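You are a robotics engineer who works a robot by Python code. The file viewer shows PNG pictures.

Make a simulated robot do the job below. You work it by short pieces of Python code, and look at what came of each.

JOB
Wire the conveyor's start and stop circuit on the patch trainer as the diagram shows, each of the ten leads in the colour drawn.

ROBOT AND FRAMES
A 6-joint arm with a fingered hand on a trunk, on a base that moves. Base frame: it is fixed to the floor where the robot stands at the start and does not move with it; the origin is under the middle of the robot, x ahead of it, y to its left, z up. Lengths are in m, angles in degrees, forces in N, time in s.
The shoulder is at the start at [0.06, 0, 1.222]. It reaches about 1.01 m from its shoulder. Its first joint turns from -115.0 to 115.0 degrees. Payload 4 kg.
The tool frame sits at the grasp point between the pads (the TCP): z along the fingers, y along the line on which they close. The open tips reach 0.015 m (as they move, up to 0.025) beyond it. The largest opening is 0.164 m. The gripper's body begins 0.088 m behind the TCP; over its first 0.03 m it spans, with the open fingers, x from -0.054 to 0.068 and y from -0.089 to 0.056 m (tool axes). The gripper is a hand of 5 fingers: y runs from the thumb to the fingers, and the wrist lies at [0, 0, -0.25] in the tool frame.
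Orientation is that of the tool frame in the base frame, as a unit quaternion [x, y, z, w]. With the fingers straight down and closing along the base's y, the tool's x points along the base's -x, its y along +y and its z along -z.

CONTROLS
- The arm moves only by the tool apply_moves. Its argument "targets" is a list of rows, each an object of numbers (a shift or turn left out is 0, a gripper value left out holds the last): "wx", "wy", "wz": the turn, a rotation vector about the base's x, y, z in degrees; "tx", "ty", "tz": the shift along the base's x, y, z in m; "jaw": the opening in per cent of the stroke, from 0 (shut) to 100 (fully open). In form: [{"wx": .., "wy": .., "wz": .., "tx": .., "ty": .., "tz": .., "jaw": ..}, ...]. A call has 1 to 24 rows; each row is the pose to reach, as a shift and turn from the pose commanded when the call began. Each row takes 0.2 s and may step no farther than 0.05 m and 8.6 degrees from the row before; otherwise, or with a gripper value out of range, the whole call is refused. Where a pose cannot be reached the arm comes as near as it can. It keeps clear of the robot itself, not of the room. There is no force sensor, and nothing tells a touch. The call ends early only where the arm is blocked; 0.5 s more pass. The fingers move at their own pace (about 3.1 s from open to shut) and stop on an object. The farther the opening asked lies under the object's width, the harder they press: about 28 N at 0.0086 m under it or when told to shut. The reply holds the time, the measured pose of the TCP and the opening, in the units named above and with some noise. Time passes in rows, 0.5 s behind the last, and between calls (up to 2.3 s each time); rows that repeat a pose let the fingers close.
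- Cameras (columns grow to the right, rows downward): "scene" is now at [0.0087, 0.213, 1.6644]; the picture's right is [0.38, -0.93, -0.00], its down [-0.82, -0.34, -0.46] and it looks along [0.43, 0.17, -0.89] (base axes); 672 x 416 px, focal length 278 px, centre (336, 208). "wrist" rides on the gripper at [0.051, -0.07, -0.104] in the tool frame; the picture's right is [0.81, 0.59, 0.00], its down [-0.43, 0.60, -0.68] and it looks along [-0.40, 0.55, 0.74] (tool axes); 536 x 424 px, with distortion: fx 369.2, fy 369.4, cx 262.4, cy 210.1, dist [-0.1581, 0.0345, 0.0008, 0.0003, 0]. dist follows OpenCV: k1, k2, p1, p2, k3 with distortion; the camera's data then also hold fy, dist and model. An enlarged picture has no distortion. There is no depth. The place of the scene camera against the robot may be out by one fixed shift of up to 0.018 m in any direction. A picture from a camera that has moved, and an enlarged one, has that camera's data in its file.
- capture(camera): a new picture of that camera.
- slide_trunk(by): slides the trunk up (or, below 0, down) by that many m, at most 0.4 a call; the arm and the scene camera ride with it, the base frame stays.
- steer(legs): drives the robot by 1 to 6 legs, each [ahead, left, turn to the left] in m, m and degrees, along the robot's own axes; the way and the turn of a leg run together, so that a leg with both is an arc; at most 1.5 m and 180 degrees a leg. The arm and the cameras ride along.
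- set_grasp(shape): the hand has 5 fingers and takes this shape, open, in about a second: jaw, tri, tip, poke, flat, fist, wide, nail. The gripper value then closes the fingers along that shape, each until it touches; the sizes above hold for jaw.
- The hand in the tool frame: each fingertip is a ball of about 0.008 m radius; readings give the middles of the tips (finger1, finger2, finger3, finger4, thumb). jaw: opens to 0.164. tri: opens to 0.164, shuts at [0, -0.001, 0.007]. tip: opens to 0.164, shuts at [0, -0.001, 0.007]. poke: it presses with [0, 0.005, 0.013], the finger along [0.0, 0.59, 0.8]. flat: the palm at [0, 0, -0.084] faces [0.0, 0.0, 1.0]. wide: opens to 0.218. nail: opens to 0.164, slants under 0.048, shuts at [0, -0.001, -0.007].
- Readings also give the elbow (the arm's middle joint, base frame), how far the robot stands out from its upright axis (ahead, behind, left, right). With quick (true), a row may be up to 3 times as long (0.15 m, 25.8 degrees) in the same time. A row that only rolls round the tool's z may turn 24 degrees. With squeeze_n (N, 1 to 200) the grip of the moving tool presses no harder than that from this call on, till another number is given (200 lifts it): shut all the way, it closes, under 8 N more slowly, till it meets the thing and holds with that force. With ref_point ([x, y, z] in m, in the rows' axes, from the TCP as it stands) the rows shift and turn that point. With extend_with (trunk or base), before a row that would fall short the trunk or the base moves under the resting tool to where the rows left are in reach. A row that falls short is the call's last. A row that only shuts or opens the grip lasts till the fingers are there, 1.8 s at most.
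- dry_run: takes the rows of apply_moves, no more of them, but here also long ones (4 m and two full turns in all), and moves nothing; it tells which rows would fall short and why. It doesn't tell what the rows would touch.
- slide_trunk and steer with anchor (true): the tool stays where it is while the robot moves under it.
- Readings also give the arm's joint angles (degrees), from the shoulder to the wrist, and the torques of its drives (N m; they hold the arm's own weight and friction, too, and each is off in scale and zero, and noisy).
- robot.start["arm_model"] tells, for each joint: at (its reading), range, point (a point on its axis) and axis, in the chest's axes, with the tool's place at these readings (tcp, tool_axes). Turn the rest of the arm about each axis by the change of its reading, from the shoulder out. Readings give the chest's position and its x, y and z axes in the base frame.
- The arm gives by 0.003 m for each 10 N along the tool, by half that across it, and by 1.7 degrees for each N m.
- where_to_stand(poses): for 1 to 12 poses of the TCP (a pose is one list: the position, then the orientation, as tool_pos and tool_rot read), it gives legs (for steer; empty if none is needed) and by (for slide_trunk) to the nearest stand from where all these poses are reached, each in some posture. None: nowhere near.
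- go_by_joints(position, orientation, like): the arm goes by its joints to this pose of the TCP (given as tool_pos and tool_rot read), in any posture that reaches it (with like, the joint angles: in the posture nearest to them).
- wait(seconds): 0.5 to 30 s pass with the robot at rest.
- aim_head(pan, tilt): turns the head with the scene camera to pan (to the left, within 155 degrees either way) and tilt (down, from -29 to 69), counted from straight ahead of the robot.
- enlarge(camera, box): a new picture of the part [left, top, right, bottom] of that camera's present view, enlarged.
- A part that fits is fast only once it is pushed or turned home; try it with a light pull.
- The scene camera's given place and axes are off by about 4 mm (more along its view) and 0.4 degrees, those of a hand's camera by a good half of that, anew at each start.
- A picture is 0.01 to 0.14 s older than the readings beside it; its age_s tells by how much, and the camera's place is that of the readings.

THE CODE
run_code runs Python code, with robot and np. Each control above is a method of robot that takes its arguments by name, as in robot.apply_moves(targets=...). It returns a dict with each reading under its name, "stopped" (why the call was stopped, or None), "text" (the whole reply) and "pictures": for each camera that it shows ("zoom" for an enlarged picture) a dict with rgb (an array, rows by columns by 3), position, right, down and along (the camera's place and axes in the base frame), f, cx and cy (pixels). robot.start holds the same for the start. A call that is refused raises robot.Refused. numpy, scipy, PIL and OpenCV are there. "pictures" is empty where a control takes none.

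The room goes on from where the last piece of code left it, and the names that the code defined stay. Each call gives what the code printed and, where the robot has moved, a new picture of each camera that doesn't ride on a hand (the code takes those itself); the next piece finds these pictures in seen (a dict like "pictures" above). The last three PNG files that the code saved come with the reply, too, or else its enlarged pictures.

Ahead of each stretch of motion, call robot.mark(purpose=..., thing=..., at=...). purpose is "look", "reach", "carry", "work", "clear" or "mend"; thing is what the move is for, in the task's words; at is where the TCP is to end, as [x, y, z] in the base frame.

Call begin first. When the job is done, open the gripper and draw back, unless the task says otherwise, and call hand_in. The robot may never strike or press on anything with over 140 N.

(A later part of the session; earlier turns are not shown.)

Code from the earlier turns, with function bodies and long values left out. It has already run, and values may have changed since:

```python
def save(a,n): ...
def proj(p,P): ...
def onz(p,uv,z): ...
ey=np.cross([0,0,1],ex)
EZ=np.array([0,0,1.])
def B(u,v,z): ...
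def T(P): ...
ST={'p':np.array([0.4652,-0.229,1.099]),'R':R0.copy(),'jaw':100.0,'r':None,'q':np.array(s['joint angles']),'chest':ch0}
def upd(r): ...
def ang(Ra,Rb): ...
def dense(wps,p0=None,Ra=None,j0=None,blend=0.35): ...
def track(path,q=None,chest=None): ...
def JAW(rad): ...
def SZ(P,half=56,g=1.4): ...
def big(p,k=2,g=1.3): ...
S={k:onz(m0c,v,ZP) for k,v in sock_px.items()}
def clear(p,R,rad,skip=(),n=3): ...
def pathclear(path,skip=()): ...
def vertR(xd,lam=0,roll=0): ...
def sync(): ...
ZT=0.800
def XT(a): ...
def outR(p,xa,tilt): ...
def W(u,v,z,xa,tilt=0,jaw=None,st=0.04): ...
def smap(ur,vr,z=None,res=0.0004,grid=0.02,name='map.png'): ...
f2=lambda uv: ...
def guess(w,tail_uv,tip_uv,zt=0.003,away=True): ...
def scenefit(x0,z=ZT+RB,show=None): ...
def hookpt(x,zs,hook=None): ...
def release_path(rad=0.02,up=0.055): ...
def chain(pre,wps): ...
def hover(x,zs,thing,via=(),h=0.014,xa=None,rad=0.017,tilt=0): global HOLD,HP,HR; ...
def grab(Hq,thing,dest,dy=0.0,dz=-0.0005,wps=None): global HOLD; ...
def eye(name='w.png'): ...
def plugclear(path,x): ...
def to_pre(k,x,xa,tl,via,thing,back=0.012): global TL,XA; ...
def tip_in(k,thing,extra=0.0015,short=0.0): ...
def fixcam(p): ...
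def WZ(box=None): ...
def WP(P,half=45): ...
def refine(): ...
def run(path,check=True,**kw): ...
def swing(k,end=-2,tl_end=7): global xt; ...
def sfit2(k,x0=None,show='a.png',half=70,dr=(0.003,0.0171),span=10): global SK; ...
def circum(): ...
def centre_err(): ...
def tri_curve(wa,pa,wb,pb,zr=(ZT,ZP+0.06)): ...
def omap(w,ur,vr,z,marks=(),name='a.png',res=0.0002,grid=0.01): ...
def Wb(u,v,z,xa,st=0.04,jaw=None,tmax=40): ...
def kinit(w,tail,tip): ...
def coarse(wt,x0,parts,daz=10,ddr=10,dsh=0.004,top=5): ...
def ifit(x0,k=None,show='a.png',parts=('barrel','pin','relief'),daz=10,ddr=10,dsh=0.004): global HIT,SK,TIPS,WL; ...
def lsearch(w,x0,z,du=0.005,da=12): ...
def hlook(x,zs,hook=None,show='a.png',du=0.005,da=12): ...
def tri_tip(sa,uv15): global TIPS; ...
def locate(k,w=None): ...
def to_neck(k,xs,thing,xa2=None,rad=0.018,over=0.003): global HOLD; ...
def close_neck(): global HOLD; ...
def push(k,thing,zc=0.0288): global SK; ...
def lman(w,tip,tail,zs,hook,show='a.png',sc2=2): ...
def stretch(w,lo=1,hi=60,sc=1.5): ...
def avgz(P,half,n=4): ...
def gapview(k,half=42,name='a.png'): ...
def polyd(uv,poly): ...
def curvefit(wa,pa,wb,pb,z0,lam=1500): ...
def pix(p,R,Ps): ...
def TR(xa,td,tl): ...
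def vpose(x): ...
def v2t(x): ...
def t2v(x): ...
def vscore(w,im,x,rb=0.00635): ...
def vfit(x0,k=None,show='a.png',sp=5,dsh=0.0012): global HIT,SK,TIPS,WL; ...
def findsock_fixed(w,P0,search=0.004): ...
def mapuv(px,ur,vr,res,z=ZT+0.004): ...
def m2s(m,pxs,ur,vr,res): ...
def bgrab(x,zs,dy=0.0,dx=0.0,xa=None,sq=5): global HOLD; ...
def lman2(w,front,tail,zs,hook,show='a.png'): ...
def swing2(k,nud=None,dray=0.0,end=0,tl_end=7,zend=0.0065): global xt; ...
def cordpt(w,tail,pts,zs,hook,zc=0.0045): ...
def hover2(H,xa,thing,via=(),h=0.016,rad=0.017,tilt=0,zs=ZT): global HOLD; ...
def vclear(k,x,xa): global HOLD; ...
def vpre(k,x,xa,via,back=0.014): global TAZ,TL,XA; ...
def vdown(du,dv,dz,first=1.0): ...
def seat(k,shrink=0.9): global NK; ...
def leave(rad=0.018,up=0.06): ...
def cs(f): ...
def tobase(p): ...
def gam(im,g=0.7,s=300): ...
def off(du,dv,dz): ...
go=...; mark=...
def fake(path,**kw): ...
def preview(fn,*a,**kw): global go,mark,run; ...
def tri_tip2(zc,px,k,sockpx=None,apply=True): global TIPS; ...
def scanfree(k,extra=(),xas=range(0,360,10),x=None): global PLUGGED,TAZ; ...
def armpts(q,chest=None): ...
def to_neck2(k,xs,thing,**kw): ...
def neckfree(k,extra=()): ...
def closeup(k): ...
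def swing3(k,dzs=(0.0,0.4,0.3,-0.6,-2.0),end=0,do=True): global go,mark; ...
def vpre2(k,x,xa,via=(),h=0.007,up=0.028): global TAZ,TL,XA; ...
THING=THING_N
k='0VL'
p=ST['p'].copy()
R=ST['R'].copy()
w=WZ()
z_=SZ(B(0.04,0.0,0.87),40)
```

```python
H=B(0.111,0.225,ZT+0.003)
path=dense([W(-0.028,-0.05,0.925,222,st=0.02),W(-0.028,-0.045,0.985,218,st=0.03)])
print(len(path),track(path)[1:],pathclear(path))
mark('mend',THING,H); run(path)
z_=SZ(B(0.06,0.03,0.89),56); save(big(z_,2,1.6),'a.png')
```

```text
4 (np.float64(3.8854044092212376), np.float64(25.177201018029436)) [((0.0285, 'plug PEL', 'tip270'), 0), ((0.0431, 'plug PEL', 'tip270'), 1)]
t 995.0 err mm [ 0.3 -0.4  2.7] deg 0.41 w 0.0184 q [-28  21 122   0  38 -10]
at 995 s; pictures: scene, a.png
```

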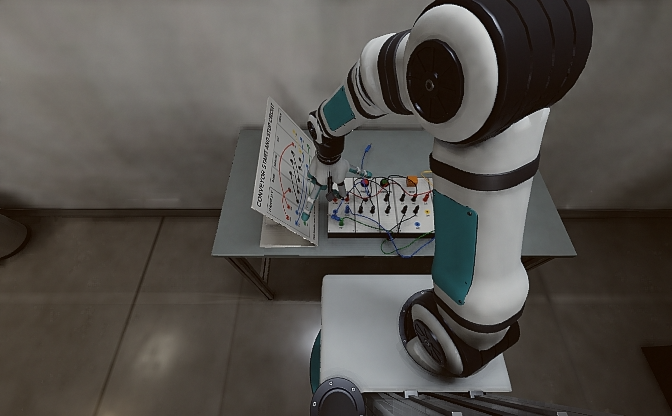

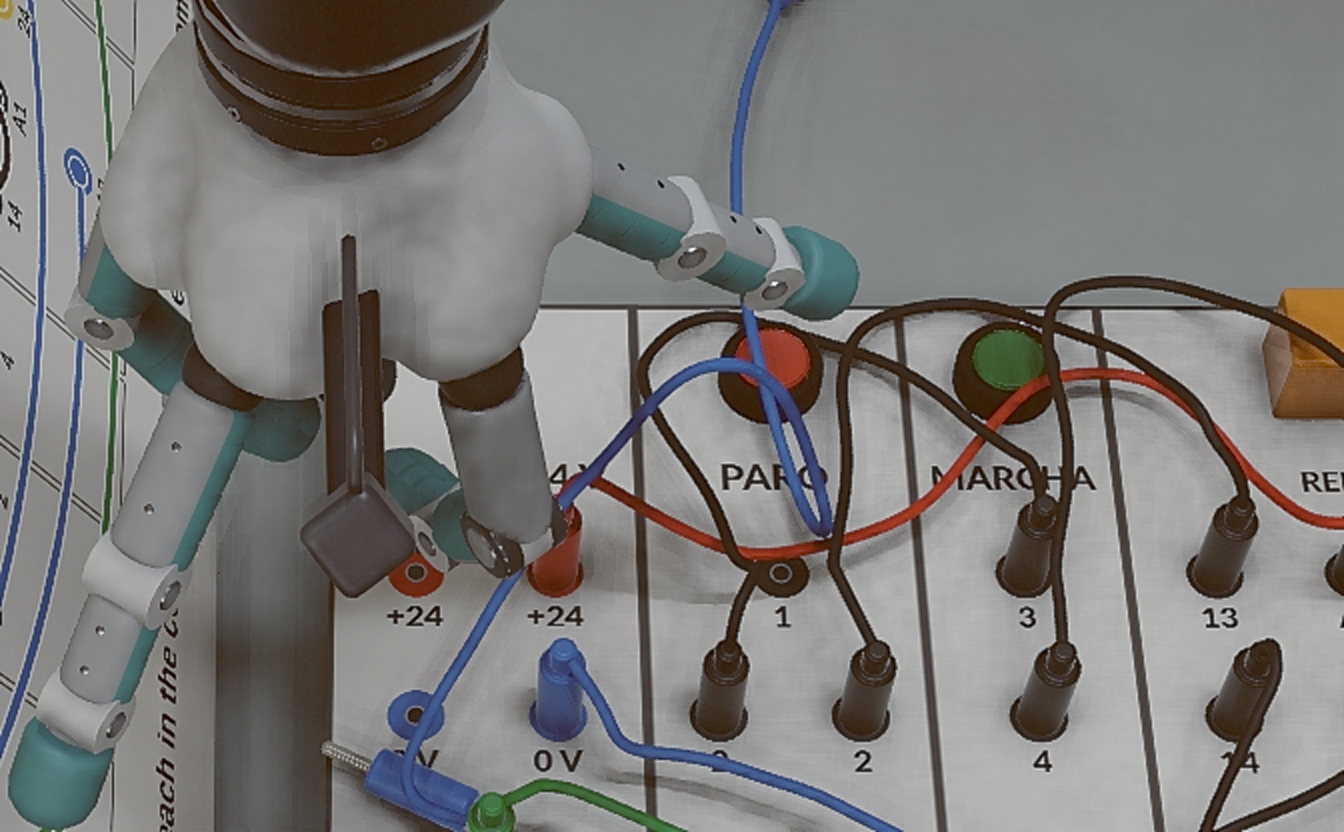

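```python
m=smap((0.02,0.26),(0.10,0.33),res=0.0003,z=ZT+0.005)
path=dense([W(0.03,0.08,1.0,160),W(0.10,0.21,0.96,85),W(0.110,0.225,0.88,66,st=0.035),W(0.110,0.225,0.823,66,st=0.018)])
print(len(path),track(path)[1:],pathclear(path),clear(H,outR(H,66,0),0.017,skip=('bench',)))
mark('reach',THING,H); run(path)
w=WZ(); save(big(w,2,1.7),'w.png')
```

```text
23 (np.float64(7.181807374467098), np.float64(27.092365942814112)) [((0.008, 'bench', 'tip54'), 22), ((0.0257, 'bench', 'tip54'), 21)] [(0.0281, 'box', 'tip198'), (0.0396, 'wall', 'tip-18'), (0.0656, 'paro', 'f198')]
t 1000.5 err mm [-0.8  0.   1.1] deg 0.50 w 0.0184 q [ -6  66  67   1  47 119]
at 1000 s; pictures: scene, map.png, w.png
```

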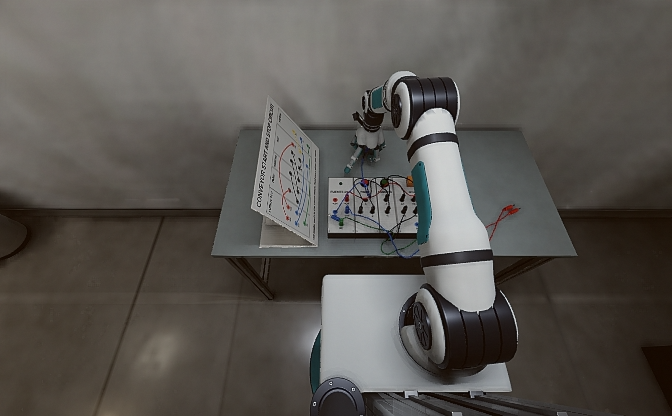

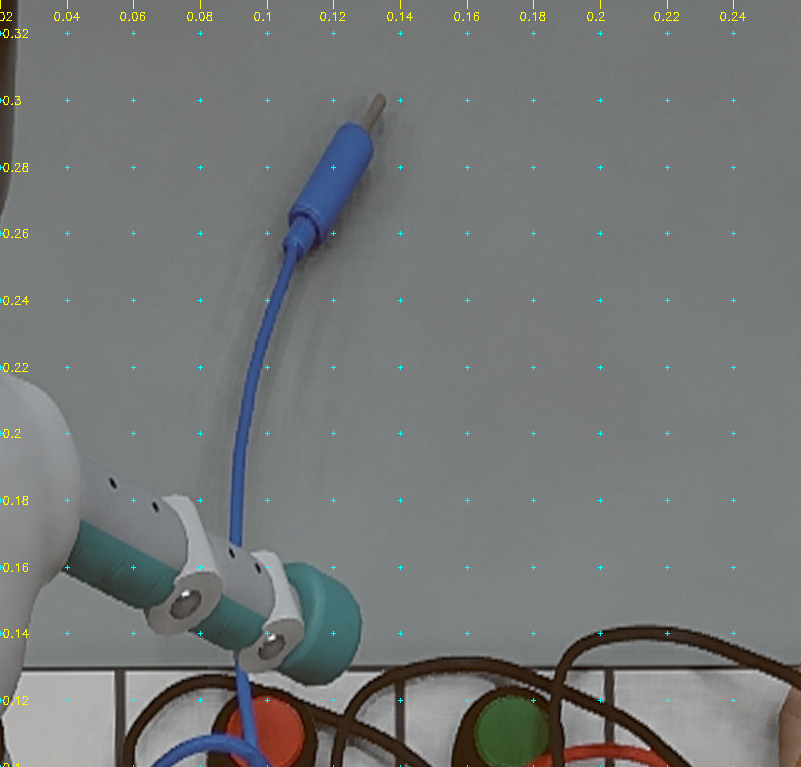

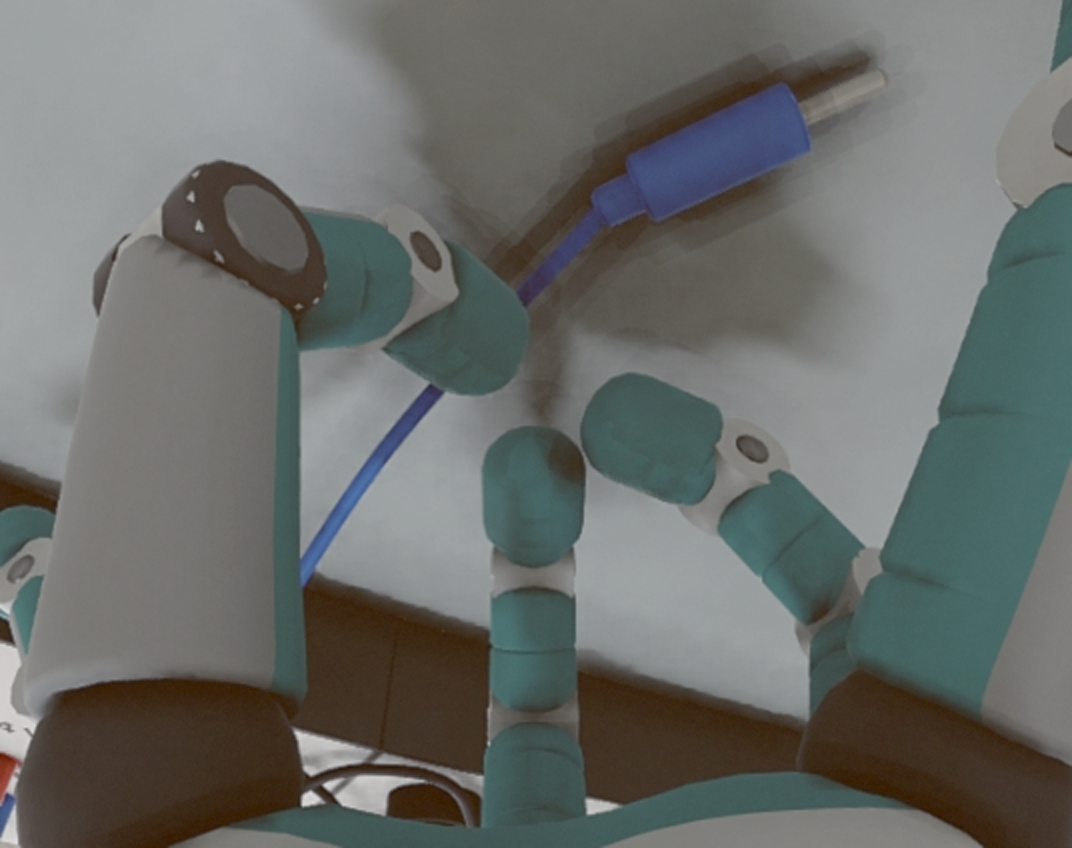

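```python
xg,Hq=lman(w,(884,78),(600,208),ZT,0.0305)
sc_px=np.array([(293,255),(281,285),(268,318),(257,355),(247,395),(241,435),(237,480),(236,530)])
Q=np.array([B(0.02+a*0.0003,0.33-b*0.0003,ZT+0.005) for a,b in sc_px]); uvs=proj(m,Q)
uvs=np.concatenate([np.linspace(uvs[i],uvs[i+1],30) for i in range(len(uvs)-1)])
PP=[]
for px in [(590,222),(560,262),(527,297),(435,393),(370,470)]:
    best=min([(np.linalg.norm(uvs-proj(m,onz(w,f2(px),z)),axis=1).min(),z) for z in np.arange(0.80,0.85,0.0005)])
    P_=onz(w,f2(px),best[1]); PP.append(P_); print(px,np.round(best,4),np.round(T(P_),4),np.round(1000*ST['Rm'].T@(P_-ST['pm']),1))
```

```text
len 52.7
plug [ 0.1169  0.2734 59.1167] [ 0.1169  0.2733 59.3896] sc 0.54 hook in tool [  1.7 -17.7  21.3] rear in tool [ 32.  -14.3  17.8]
(590, 222) [0.1981 0.804 ] [0.1062 0.2499 0.804 ] [ 21.5 -12.7  20.2]
(560, 262) [0.1455 0.809 ] [0.1042 0.2422 0.809 ] [ 13.7 -11.4  15.2]
(527, 297) [0.265  0.8125] [0.1017 0.2344 0.8125] [  5.5 -10.6  11.7]
(435, 393) [0.0463 0.8195] [0.095  0.2102 0.8195] [-19.3  -6.8   4.7]
(370, 470) [0.1127 0.825 ] [0.0908 0.1891 0.825 ] [-40.3  -2.1  -0.8]
at 1000 s; pictures: a.png
```

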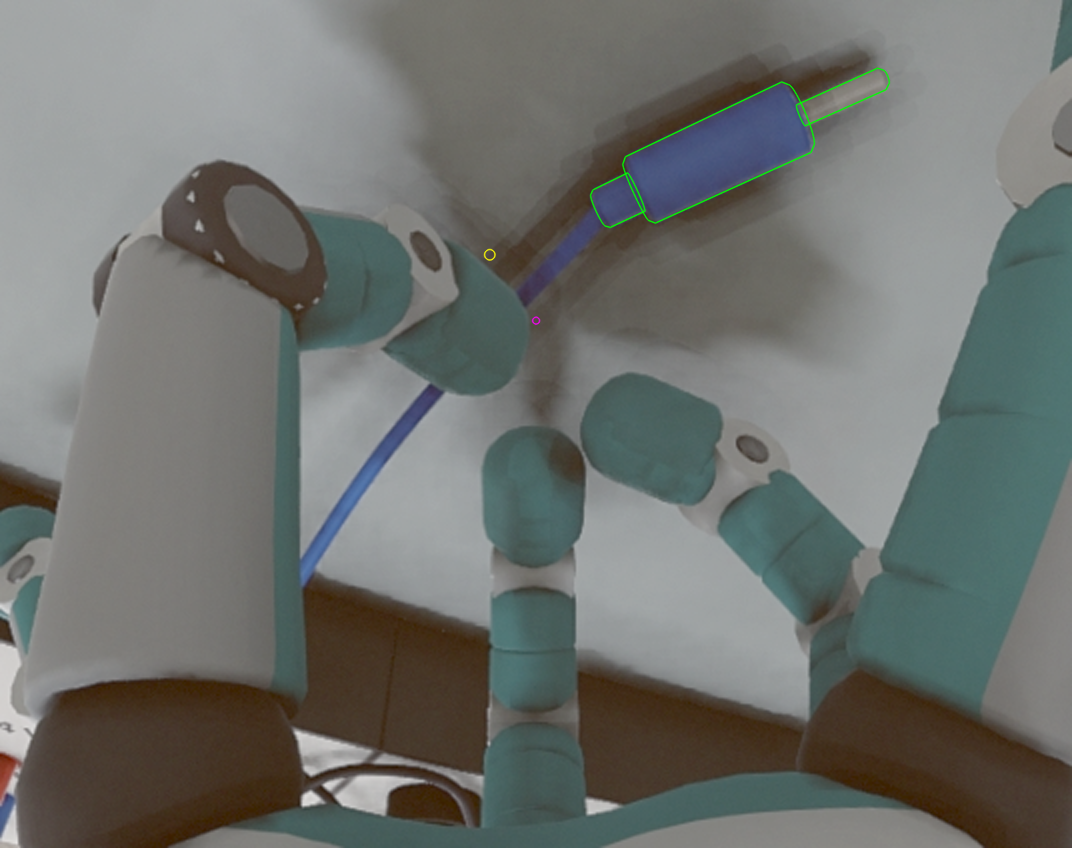

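```python
Hm=ST['pm']+ST['Rm']@np.array([0.0035,-0.0115,0]); Hm[2]=0.8055
grab(Hm,THING,S[k]+0.06*EZ,dy=0.0005,wps=[W(0.098,0.22,0.92,68,st=0.03)])
w=eye()
```

```text
t 1002.8 err mm [-0.6  0.7 -0.3] deg 0.43 w 0.0001 q [ -6  70  62   1  47 120]
tips r [118.7   8.5   7.7 118.9  10.3] az [ -17.8   42.1  139.7 -161.7  -91.1] z [-11.   -4.   -3.6 -10.8  -4.1] tcp [0.1008 0.2334 0.8047] tq [-0.56, -40.08, -0.5, -8.84]
t 1005.0 err mm [-1.3  0.  -0.5] deg 0.42 w 0.0001 q [ -7  55  72   0  53 118]
at 1006 s; pictures: scene, w.png
```

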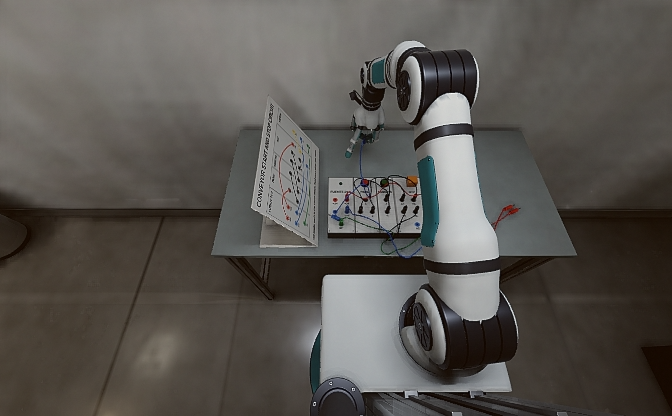

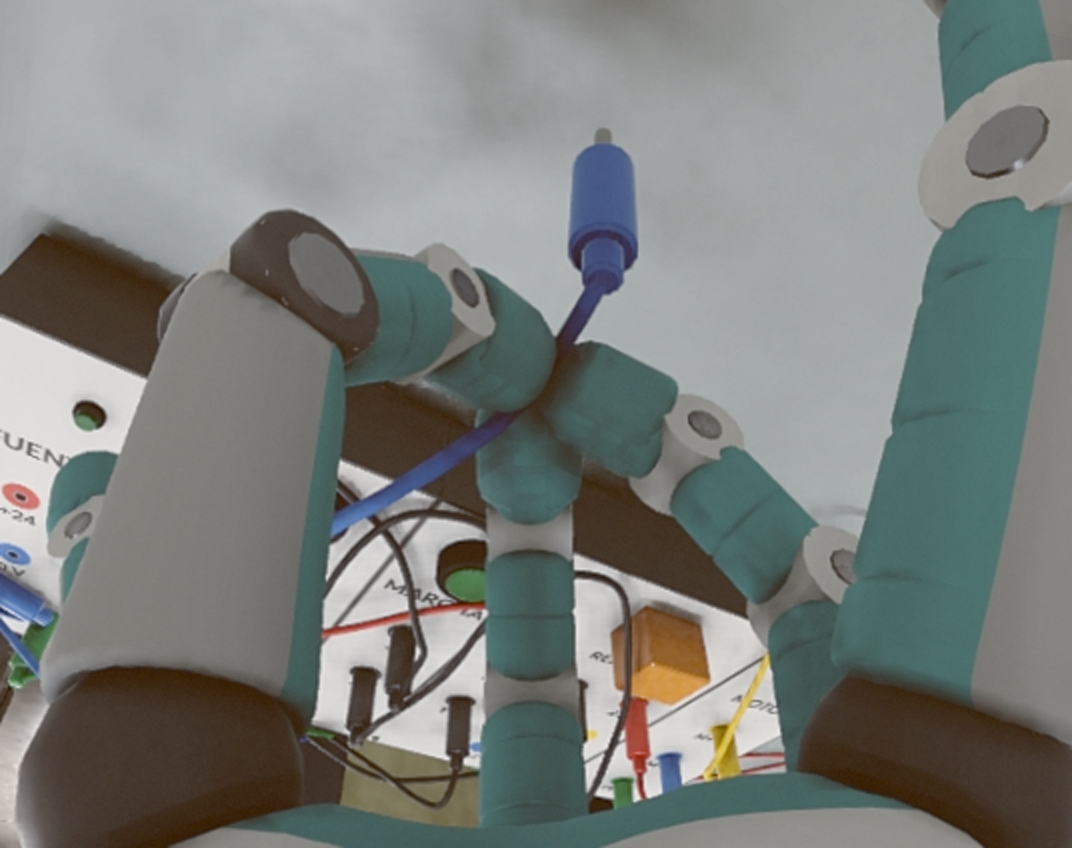

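```python
wps=[Wb(0.06,0.14,1.06,100,st=0.04),Wb(0.02,0.03,1.19,150),Wb(0.0,-0.045,1.29,195,st=0.035)]
path=dense(wps); print(len(path),track(path)[1:],pathclear(path),[round(ang(w_[1],vertR(XT(a_))),1) for w_,a_ in zip(wps,(100,150,195))])
mark('carry',THING,S[k]+0.06*EZ); run(path)
z_=SZ(B(0.02,-0.03,0.93),56); save(big(z_,1.5,1.6),'a.png')
w=eye()
```

```text
17 (np.float64(6.654911797845955), np.float64(9.436544708196493)) [((0.0858, 'wall', 'tip-18'), 0), ((0.106, 'wall', 'tip-18'), 1)] [np.float64(0.0), np.float64(0.0), np.float64(8.0)]
t 1010.7 err mm [-1.3 -1.4  1.5] deg 0.50 w 0.0001 q [-25  -8 108   0  72  10]
at 1014 s; pictures: scene, a.png, w.png
```

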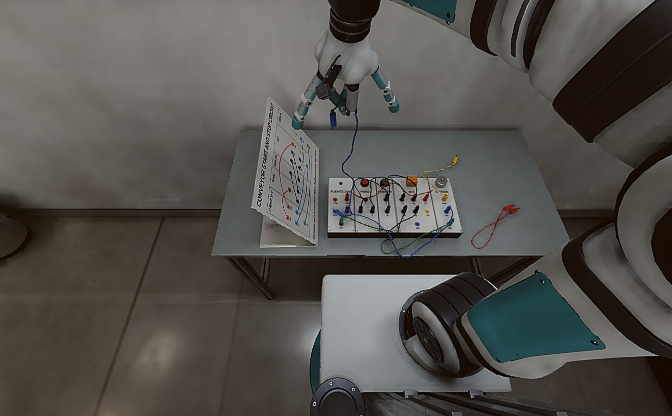

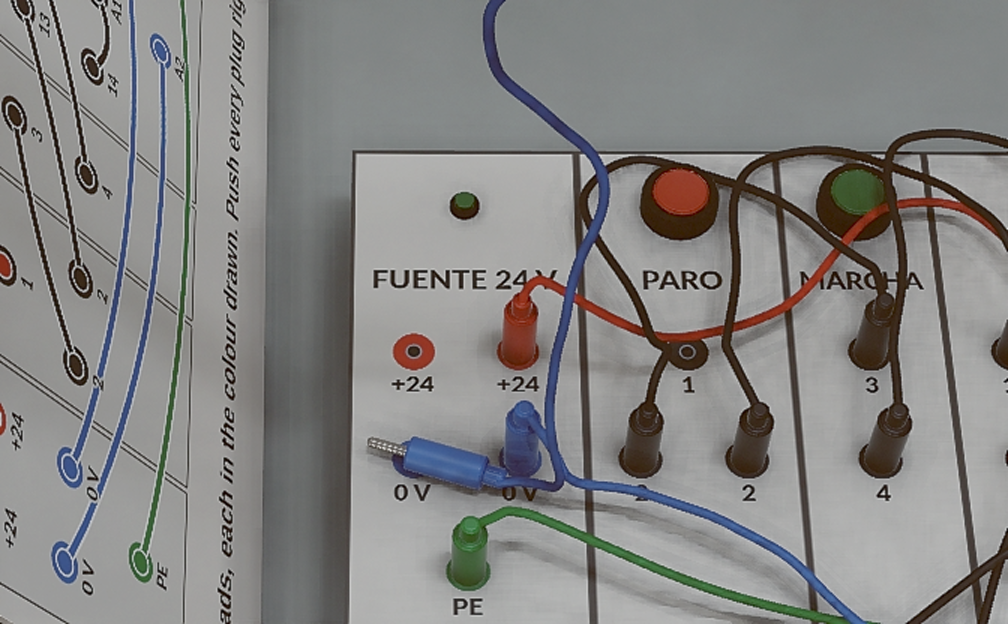

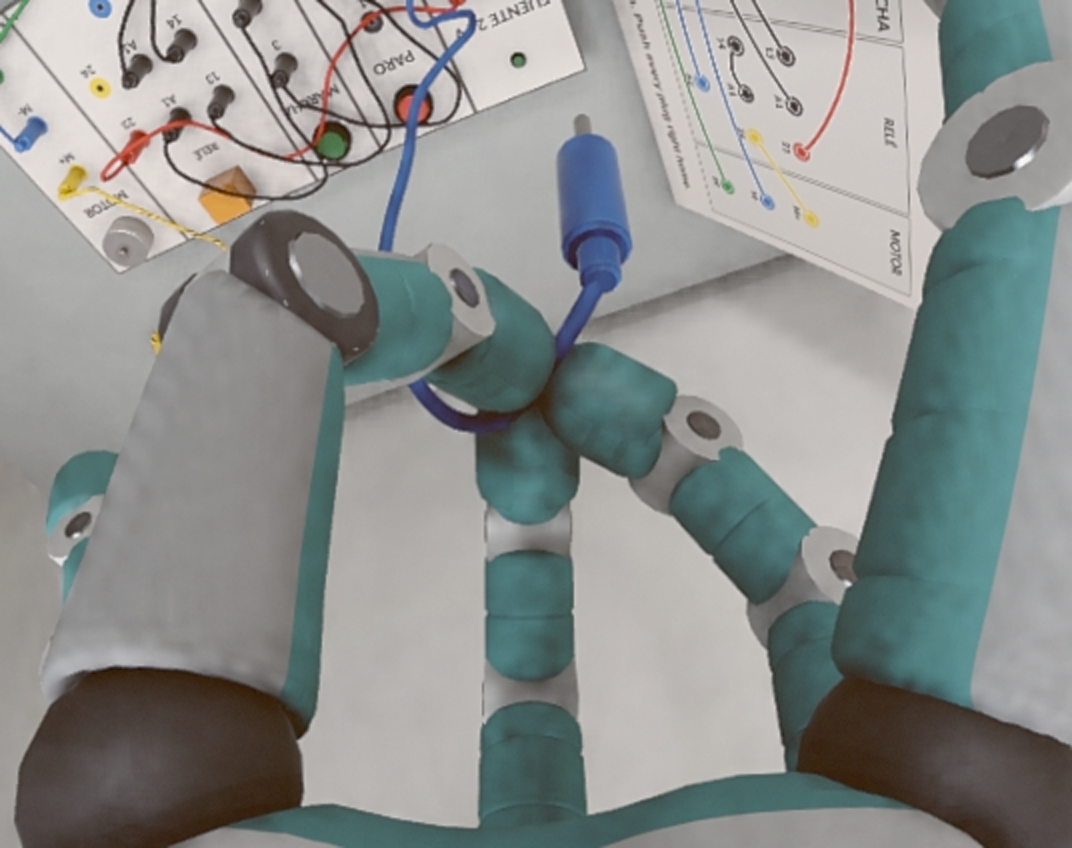

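```python
z_=SZ(B(0.03,-0.05,0.87),14); save(big(z_,1.5,1.8),'a.png')
o_=fixcam(robot.capture(camera='wrist')['pictures']['wrist']); print(proj(o_,B(0.04,-0.055,0.86)))
```

```text
[198.7003 -44.7058]
at 1017 s; pictures: a.png
```

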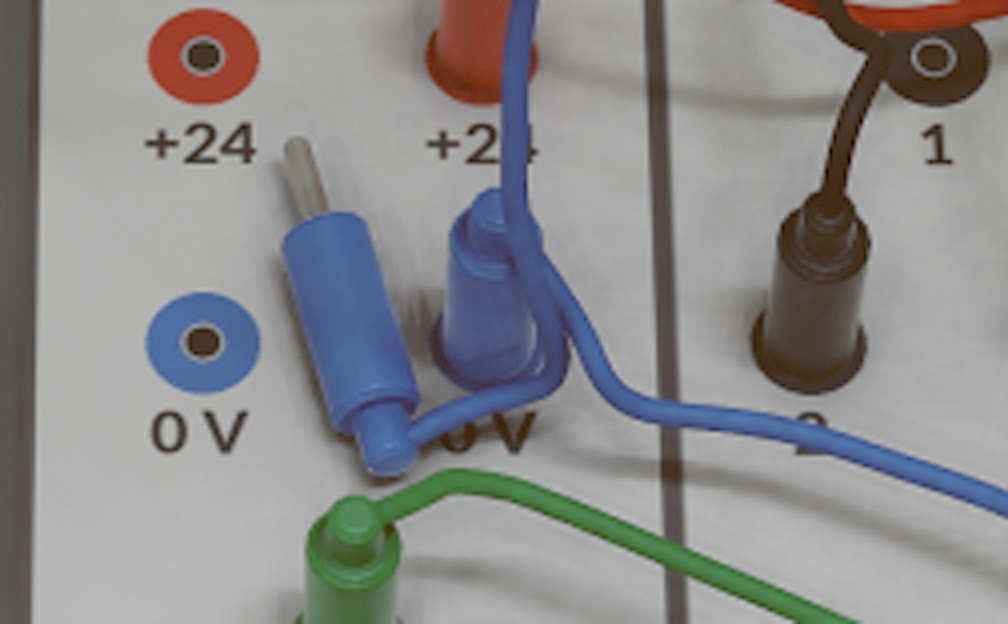

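```python
r=robot.slide_trunk(by=0.16); upd(r); sync(); print(T(ST['pm']),T(ST['chest'][0]))
z_=SZ(B(0.02,-0.03,0.93),46); save(big(z_,1.5,1.6),'a.png')
```

```text
[-0.0016 -0.0462  1.4521] [ 0.1776 -0.4944  1.3781]
at 1021 s; pictures: scene, a.png
```

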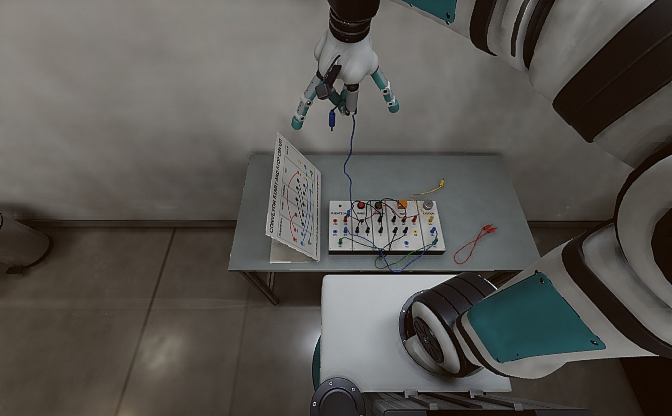

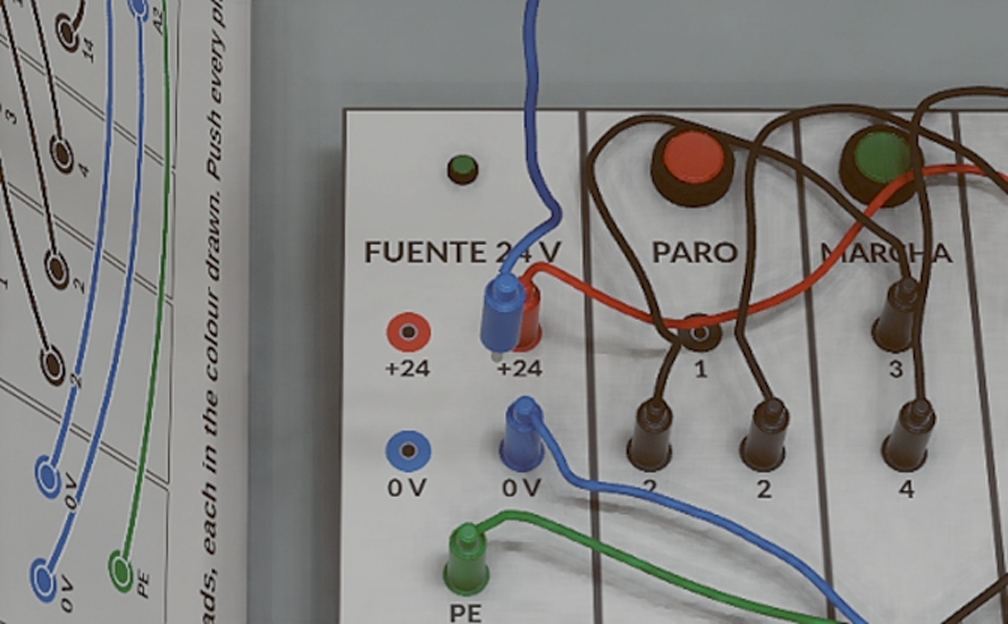

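```python
w1_=Wb(0.32,0.28,1.45,220,st=0.0315)
path=dense([w1_]); print(len(path),track(path)[1:],round(ang(w1_[1],vertR(XT(220))),1),pathclear(path))
mark('carry',THING,S[k]+0.06*EZ); run(path)
z_=SZ(B(0.335,0.29,0.93),46); save(big(z_,1.5,1.6),'a.png')
w=eye()
```

```text
15 (np.float64(6.693584573424431), np.float64(9.440187204874249)) 22.0 [((0.0592, 'wall', 'f126'), 14), ((0.0798, 'wall', 'f126'), 13)]
t 1025.7 err mm [-0.2  4.5 -0.6] deg 0.30 w 0.0001 q [ 11  35  56   0  68 -52]
at 1029 s; pictures: scene, a.png, w.png
```

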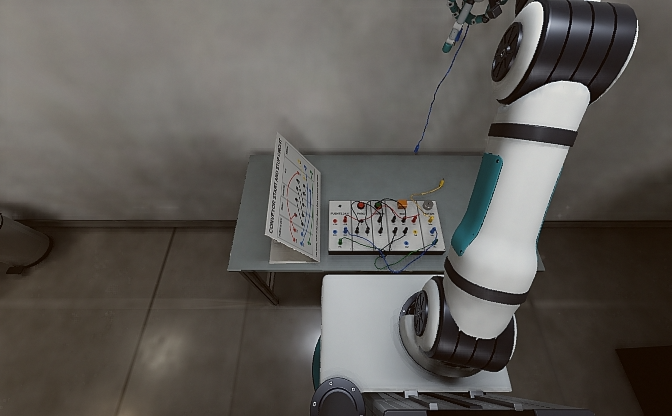

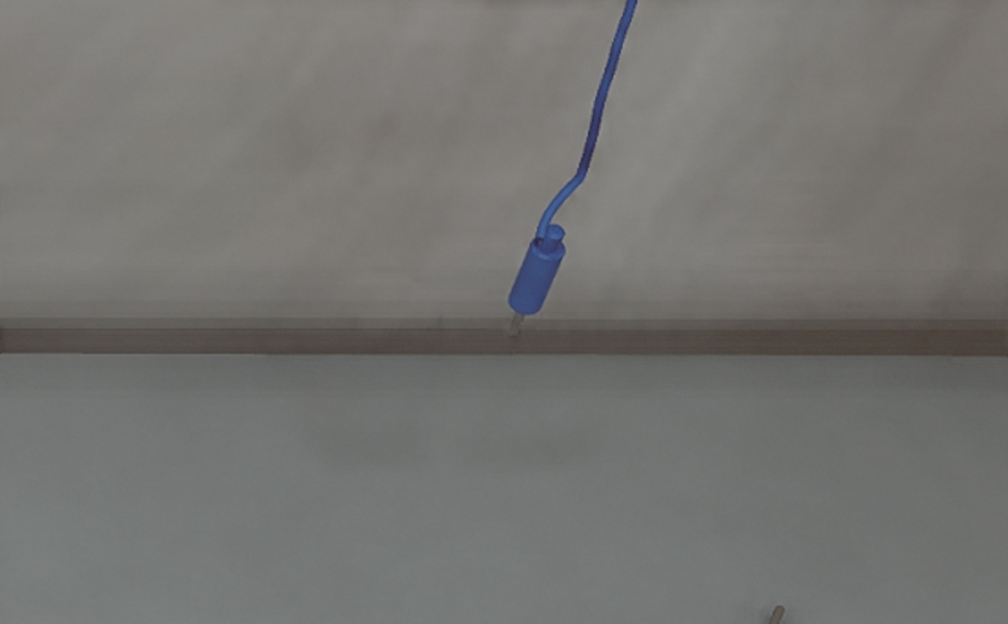

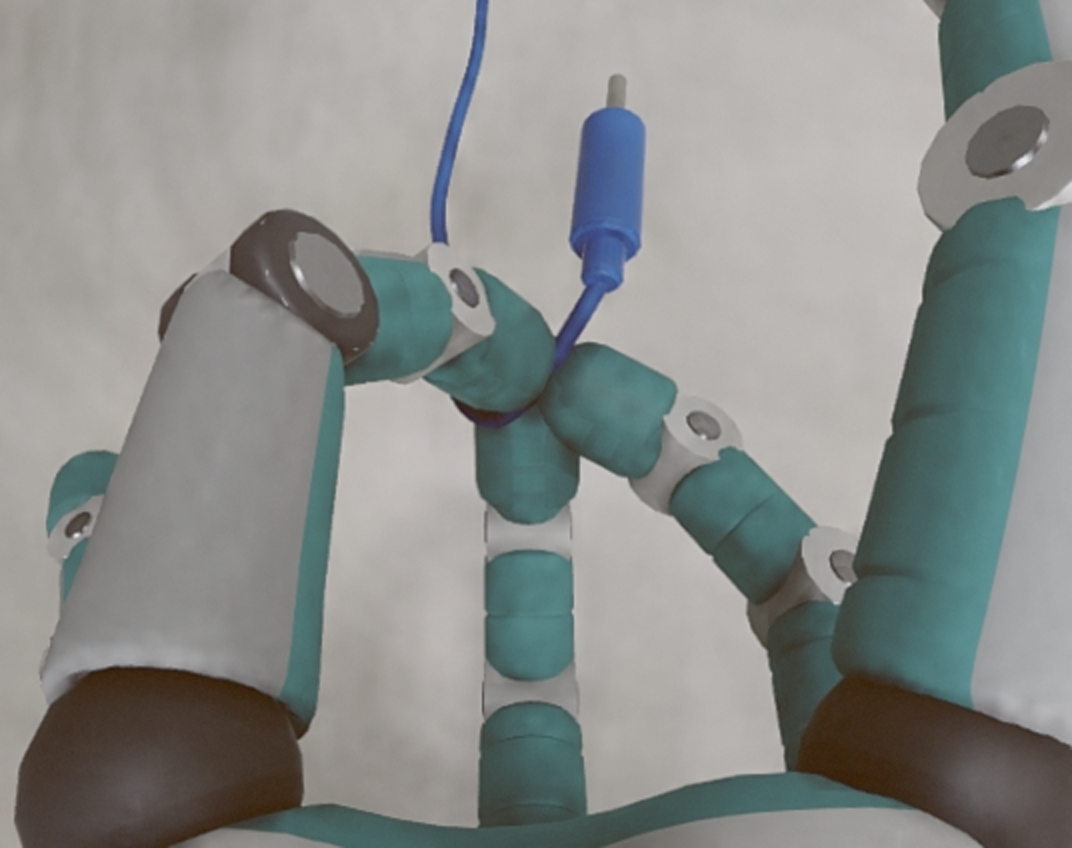

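```python
r=robot.slide_trunk(by=-0.115); upd(r); sync(); print(T(ST['pm']),T(ST['chest'][0]))
wps=[Wb(0.305,0.265,1.308,220,st=0.015),Wb(0.25,0.21,1.255,220,st=0.028),Wb(0.15,0.11,1.17,220,st=0.038),W(0.06,0.025,1.06,220,st=0.035),W(0.008,-0.018,0.965,220,st=0.022)]
path=dense(wps); print(len(path),track(path)[1:],pathclear(path))
run(path)
w=eye()
m=smap((-0.1,0.50),(-0.12,0.375),res=0.0006)
```

```text
[0.3197 0.2852 1.3341] [ 0.1781 -0.4915  1.2654]
21 (np.float64(4.861880948606569), np.float64(13.730185805341051)) [((0.0605, 'wall', 'f126'), 0), ((0.0674, 'wall', 'f126'), 1)]
t 1038.8 err mm [0.8 0.  1.9] deg 0.41 w 0.0001 q [-22  30 120   0  30 -18]
at 1044 s; pictures: scene, w.png, map.png
```

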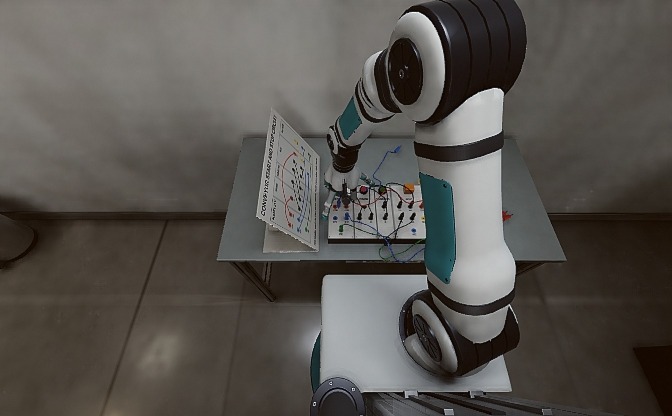

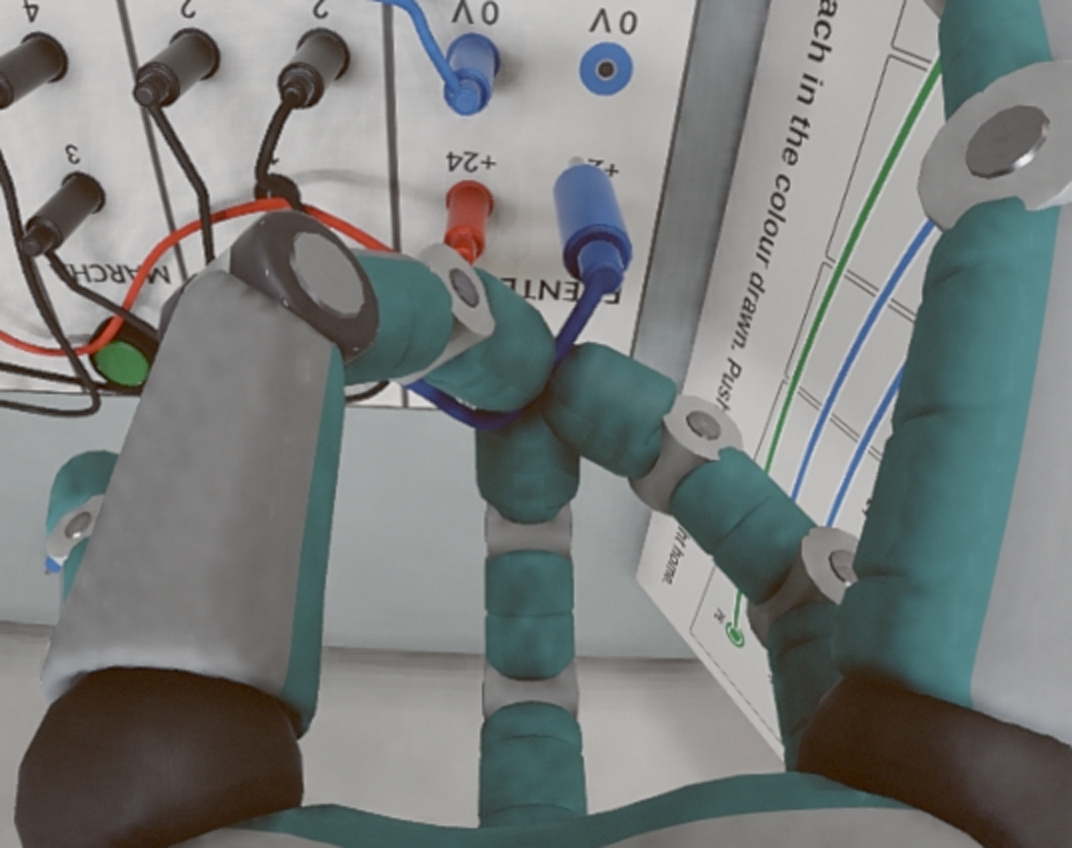

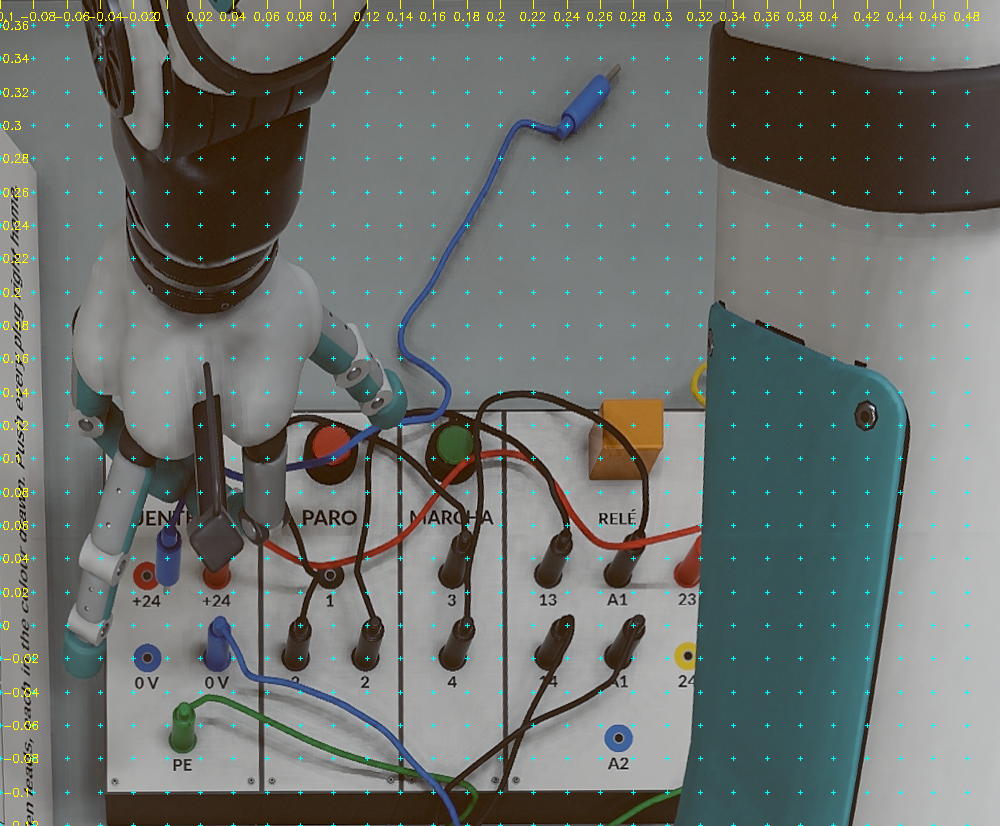

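```python
xt=vfit(guess(w,f2((602,280)),f2((576,160)),0.010,True),sp=8); xt=vfit(xt,sp=4)
for xa in (215,220,225,230): print(xa,vclear(k,xt,xa))
```

```text
tail [20.4 -8.6  6.3] droop,az [89.4 91.6] sc 1.37 lean 0.7 dir 139
tail [20.5 -8.6  6.2] droop,az [89.4 97.1] sc 1.37 lean 0.7 dir 135
215 ((0.0067, 'plug 0VR', 'tip270', 1), 28)
220 ((0.0071, 'plug 0VR', 'f270', 1), 28)
225 ((0.0077, 'plug 0VR', 'f270', 1), 28)
230 ((0.0087, 'plug 0VR', 'f270', 1), 28)
at 1044 s; pictures: a.png
```

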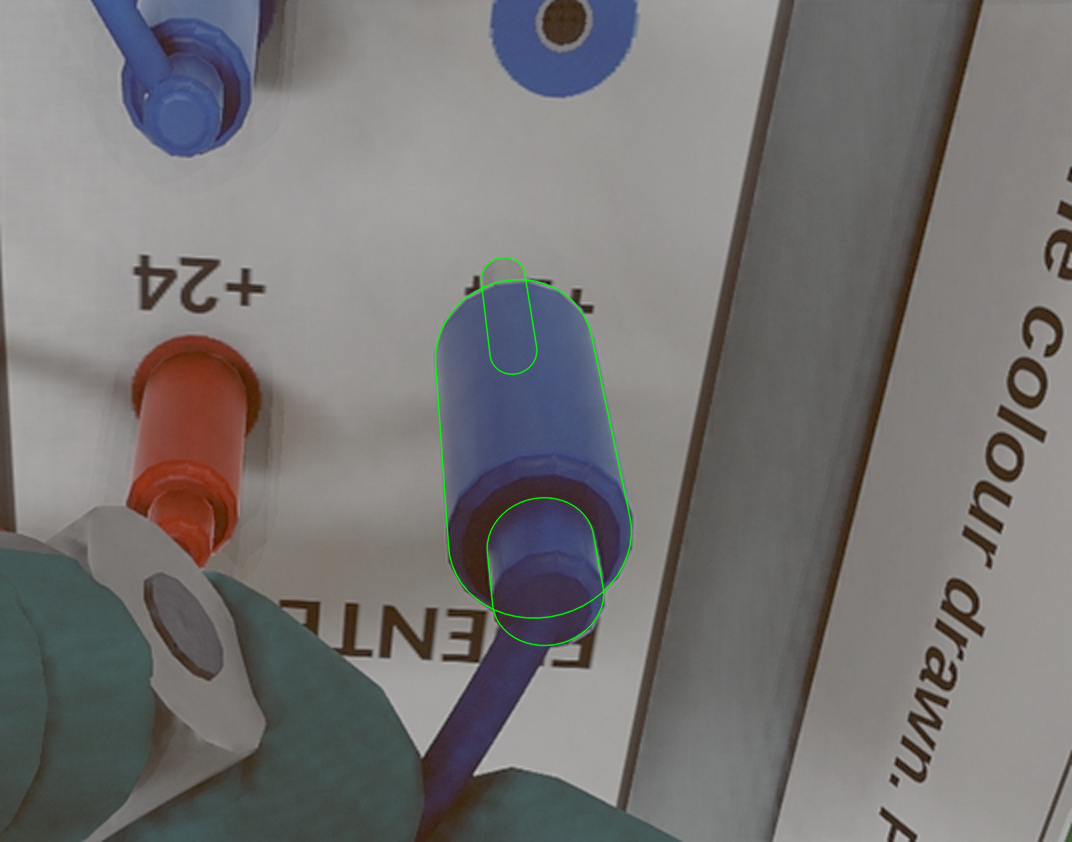

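```python
vpre2(k,xt,224,(),h=0.006,up=0.022)
xt=vfit(xt,k,sp=4)
zc=SZ(S[k]+0.012*EZ,14); save(zc['rgb'],'b.png'); print(proj(zc,TIPS),proj(zc,S[k]))
```

```text
[-0.0031 -0.0203  0.9107] 5 (np.float64(2.464727383900133), np.float64(28.12009532158143)) [((0.0193, 'plug 0VR', 'tip270'), 4), ((0.0261, 'plug 0VR', 'tip270'), 3)] [(0.006, 'box', 4), (0.0142, 'box', 3)]
t 1045.0 err mm [-0.5 -0.2 -0. ] deg 0.35 w 0.0001 q [-24  39 117   0  24 -20]
tail [20.4 -8.1  6.8] droop,az [89.6 95.9] sc 1.36 lean 0.1 dir 151
 sock off [-0.8  0.3] r 8.03 ok 0.74 | tip-sock [-0.1 -0.   7.4] ray hit-sock [-1.   2.4] tcp-sock [ 9.1 20.  66.2]
[331.6595 217.1555] [336.0383 234.0884]
at 1046 s; pictures: scene, a.png, b.png
```

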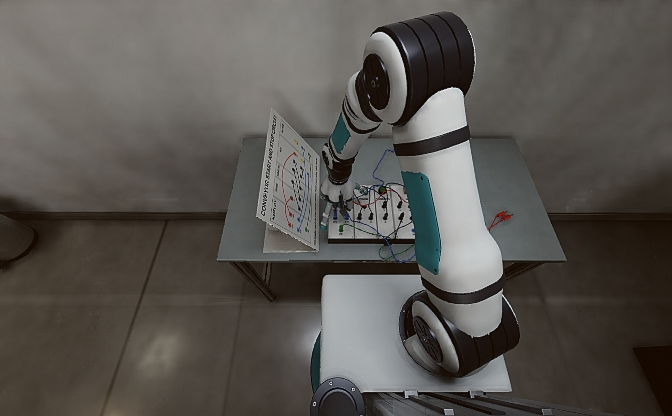

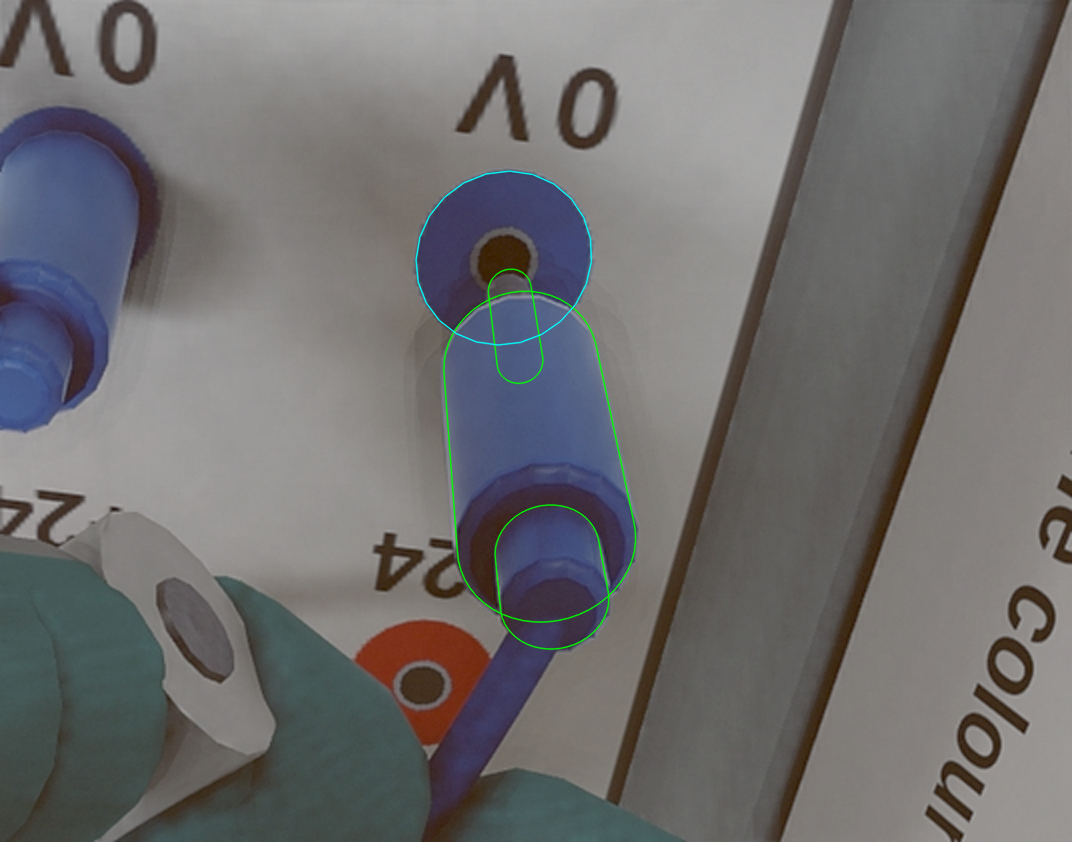

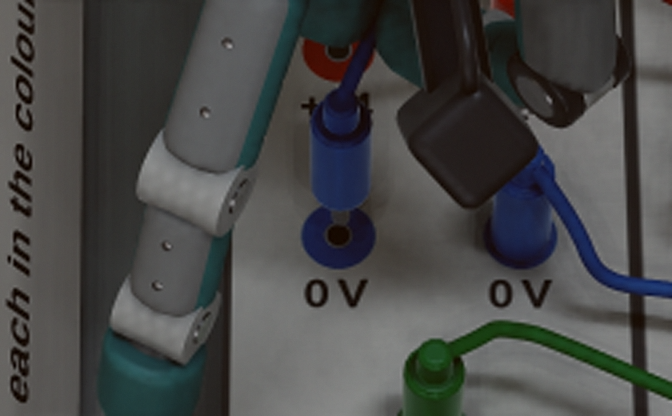

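```python
p=ST['p'].copy(); R=ST['R'].copy()
wps=[(p+0.001*(-0.2*ey-4.5*EZ),R,None,.0045),(p+0.001*(-0.2*ey-11.0*EZ),R,None,.0025)]
mark('carry',THING,wps[-1][0]); go(wps)
xs=sfit2(k,dr=(0.001,0.012)); closeup(k)
```

```text
t 1047.5 err mm [ 1.2 -2.3  0.9] deg 0.36 w 0.0001 q [-23  40 117   0  23 -20]
depth 3.1 lean [-1.5  3.1] sc 1.40 r 8.08 ok 0.62 | rear-sock [ 1.2 -2.5 42.9] tcp-sock [10.4 18.1 56.1] neck in tool [20.9 -8.6  9.6]
at 1048 s; pictures: scene, a.png, b.png
```

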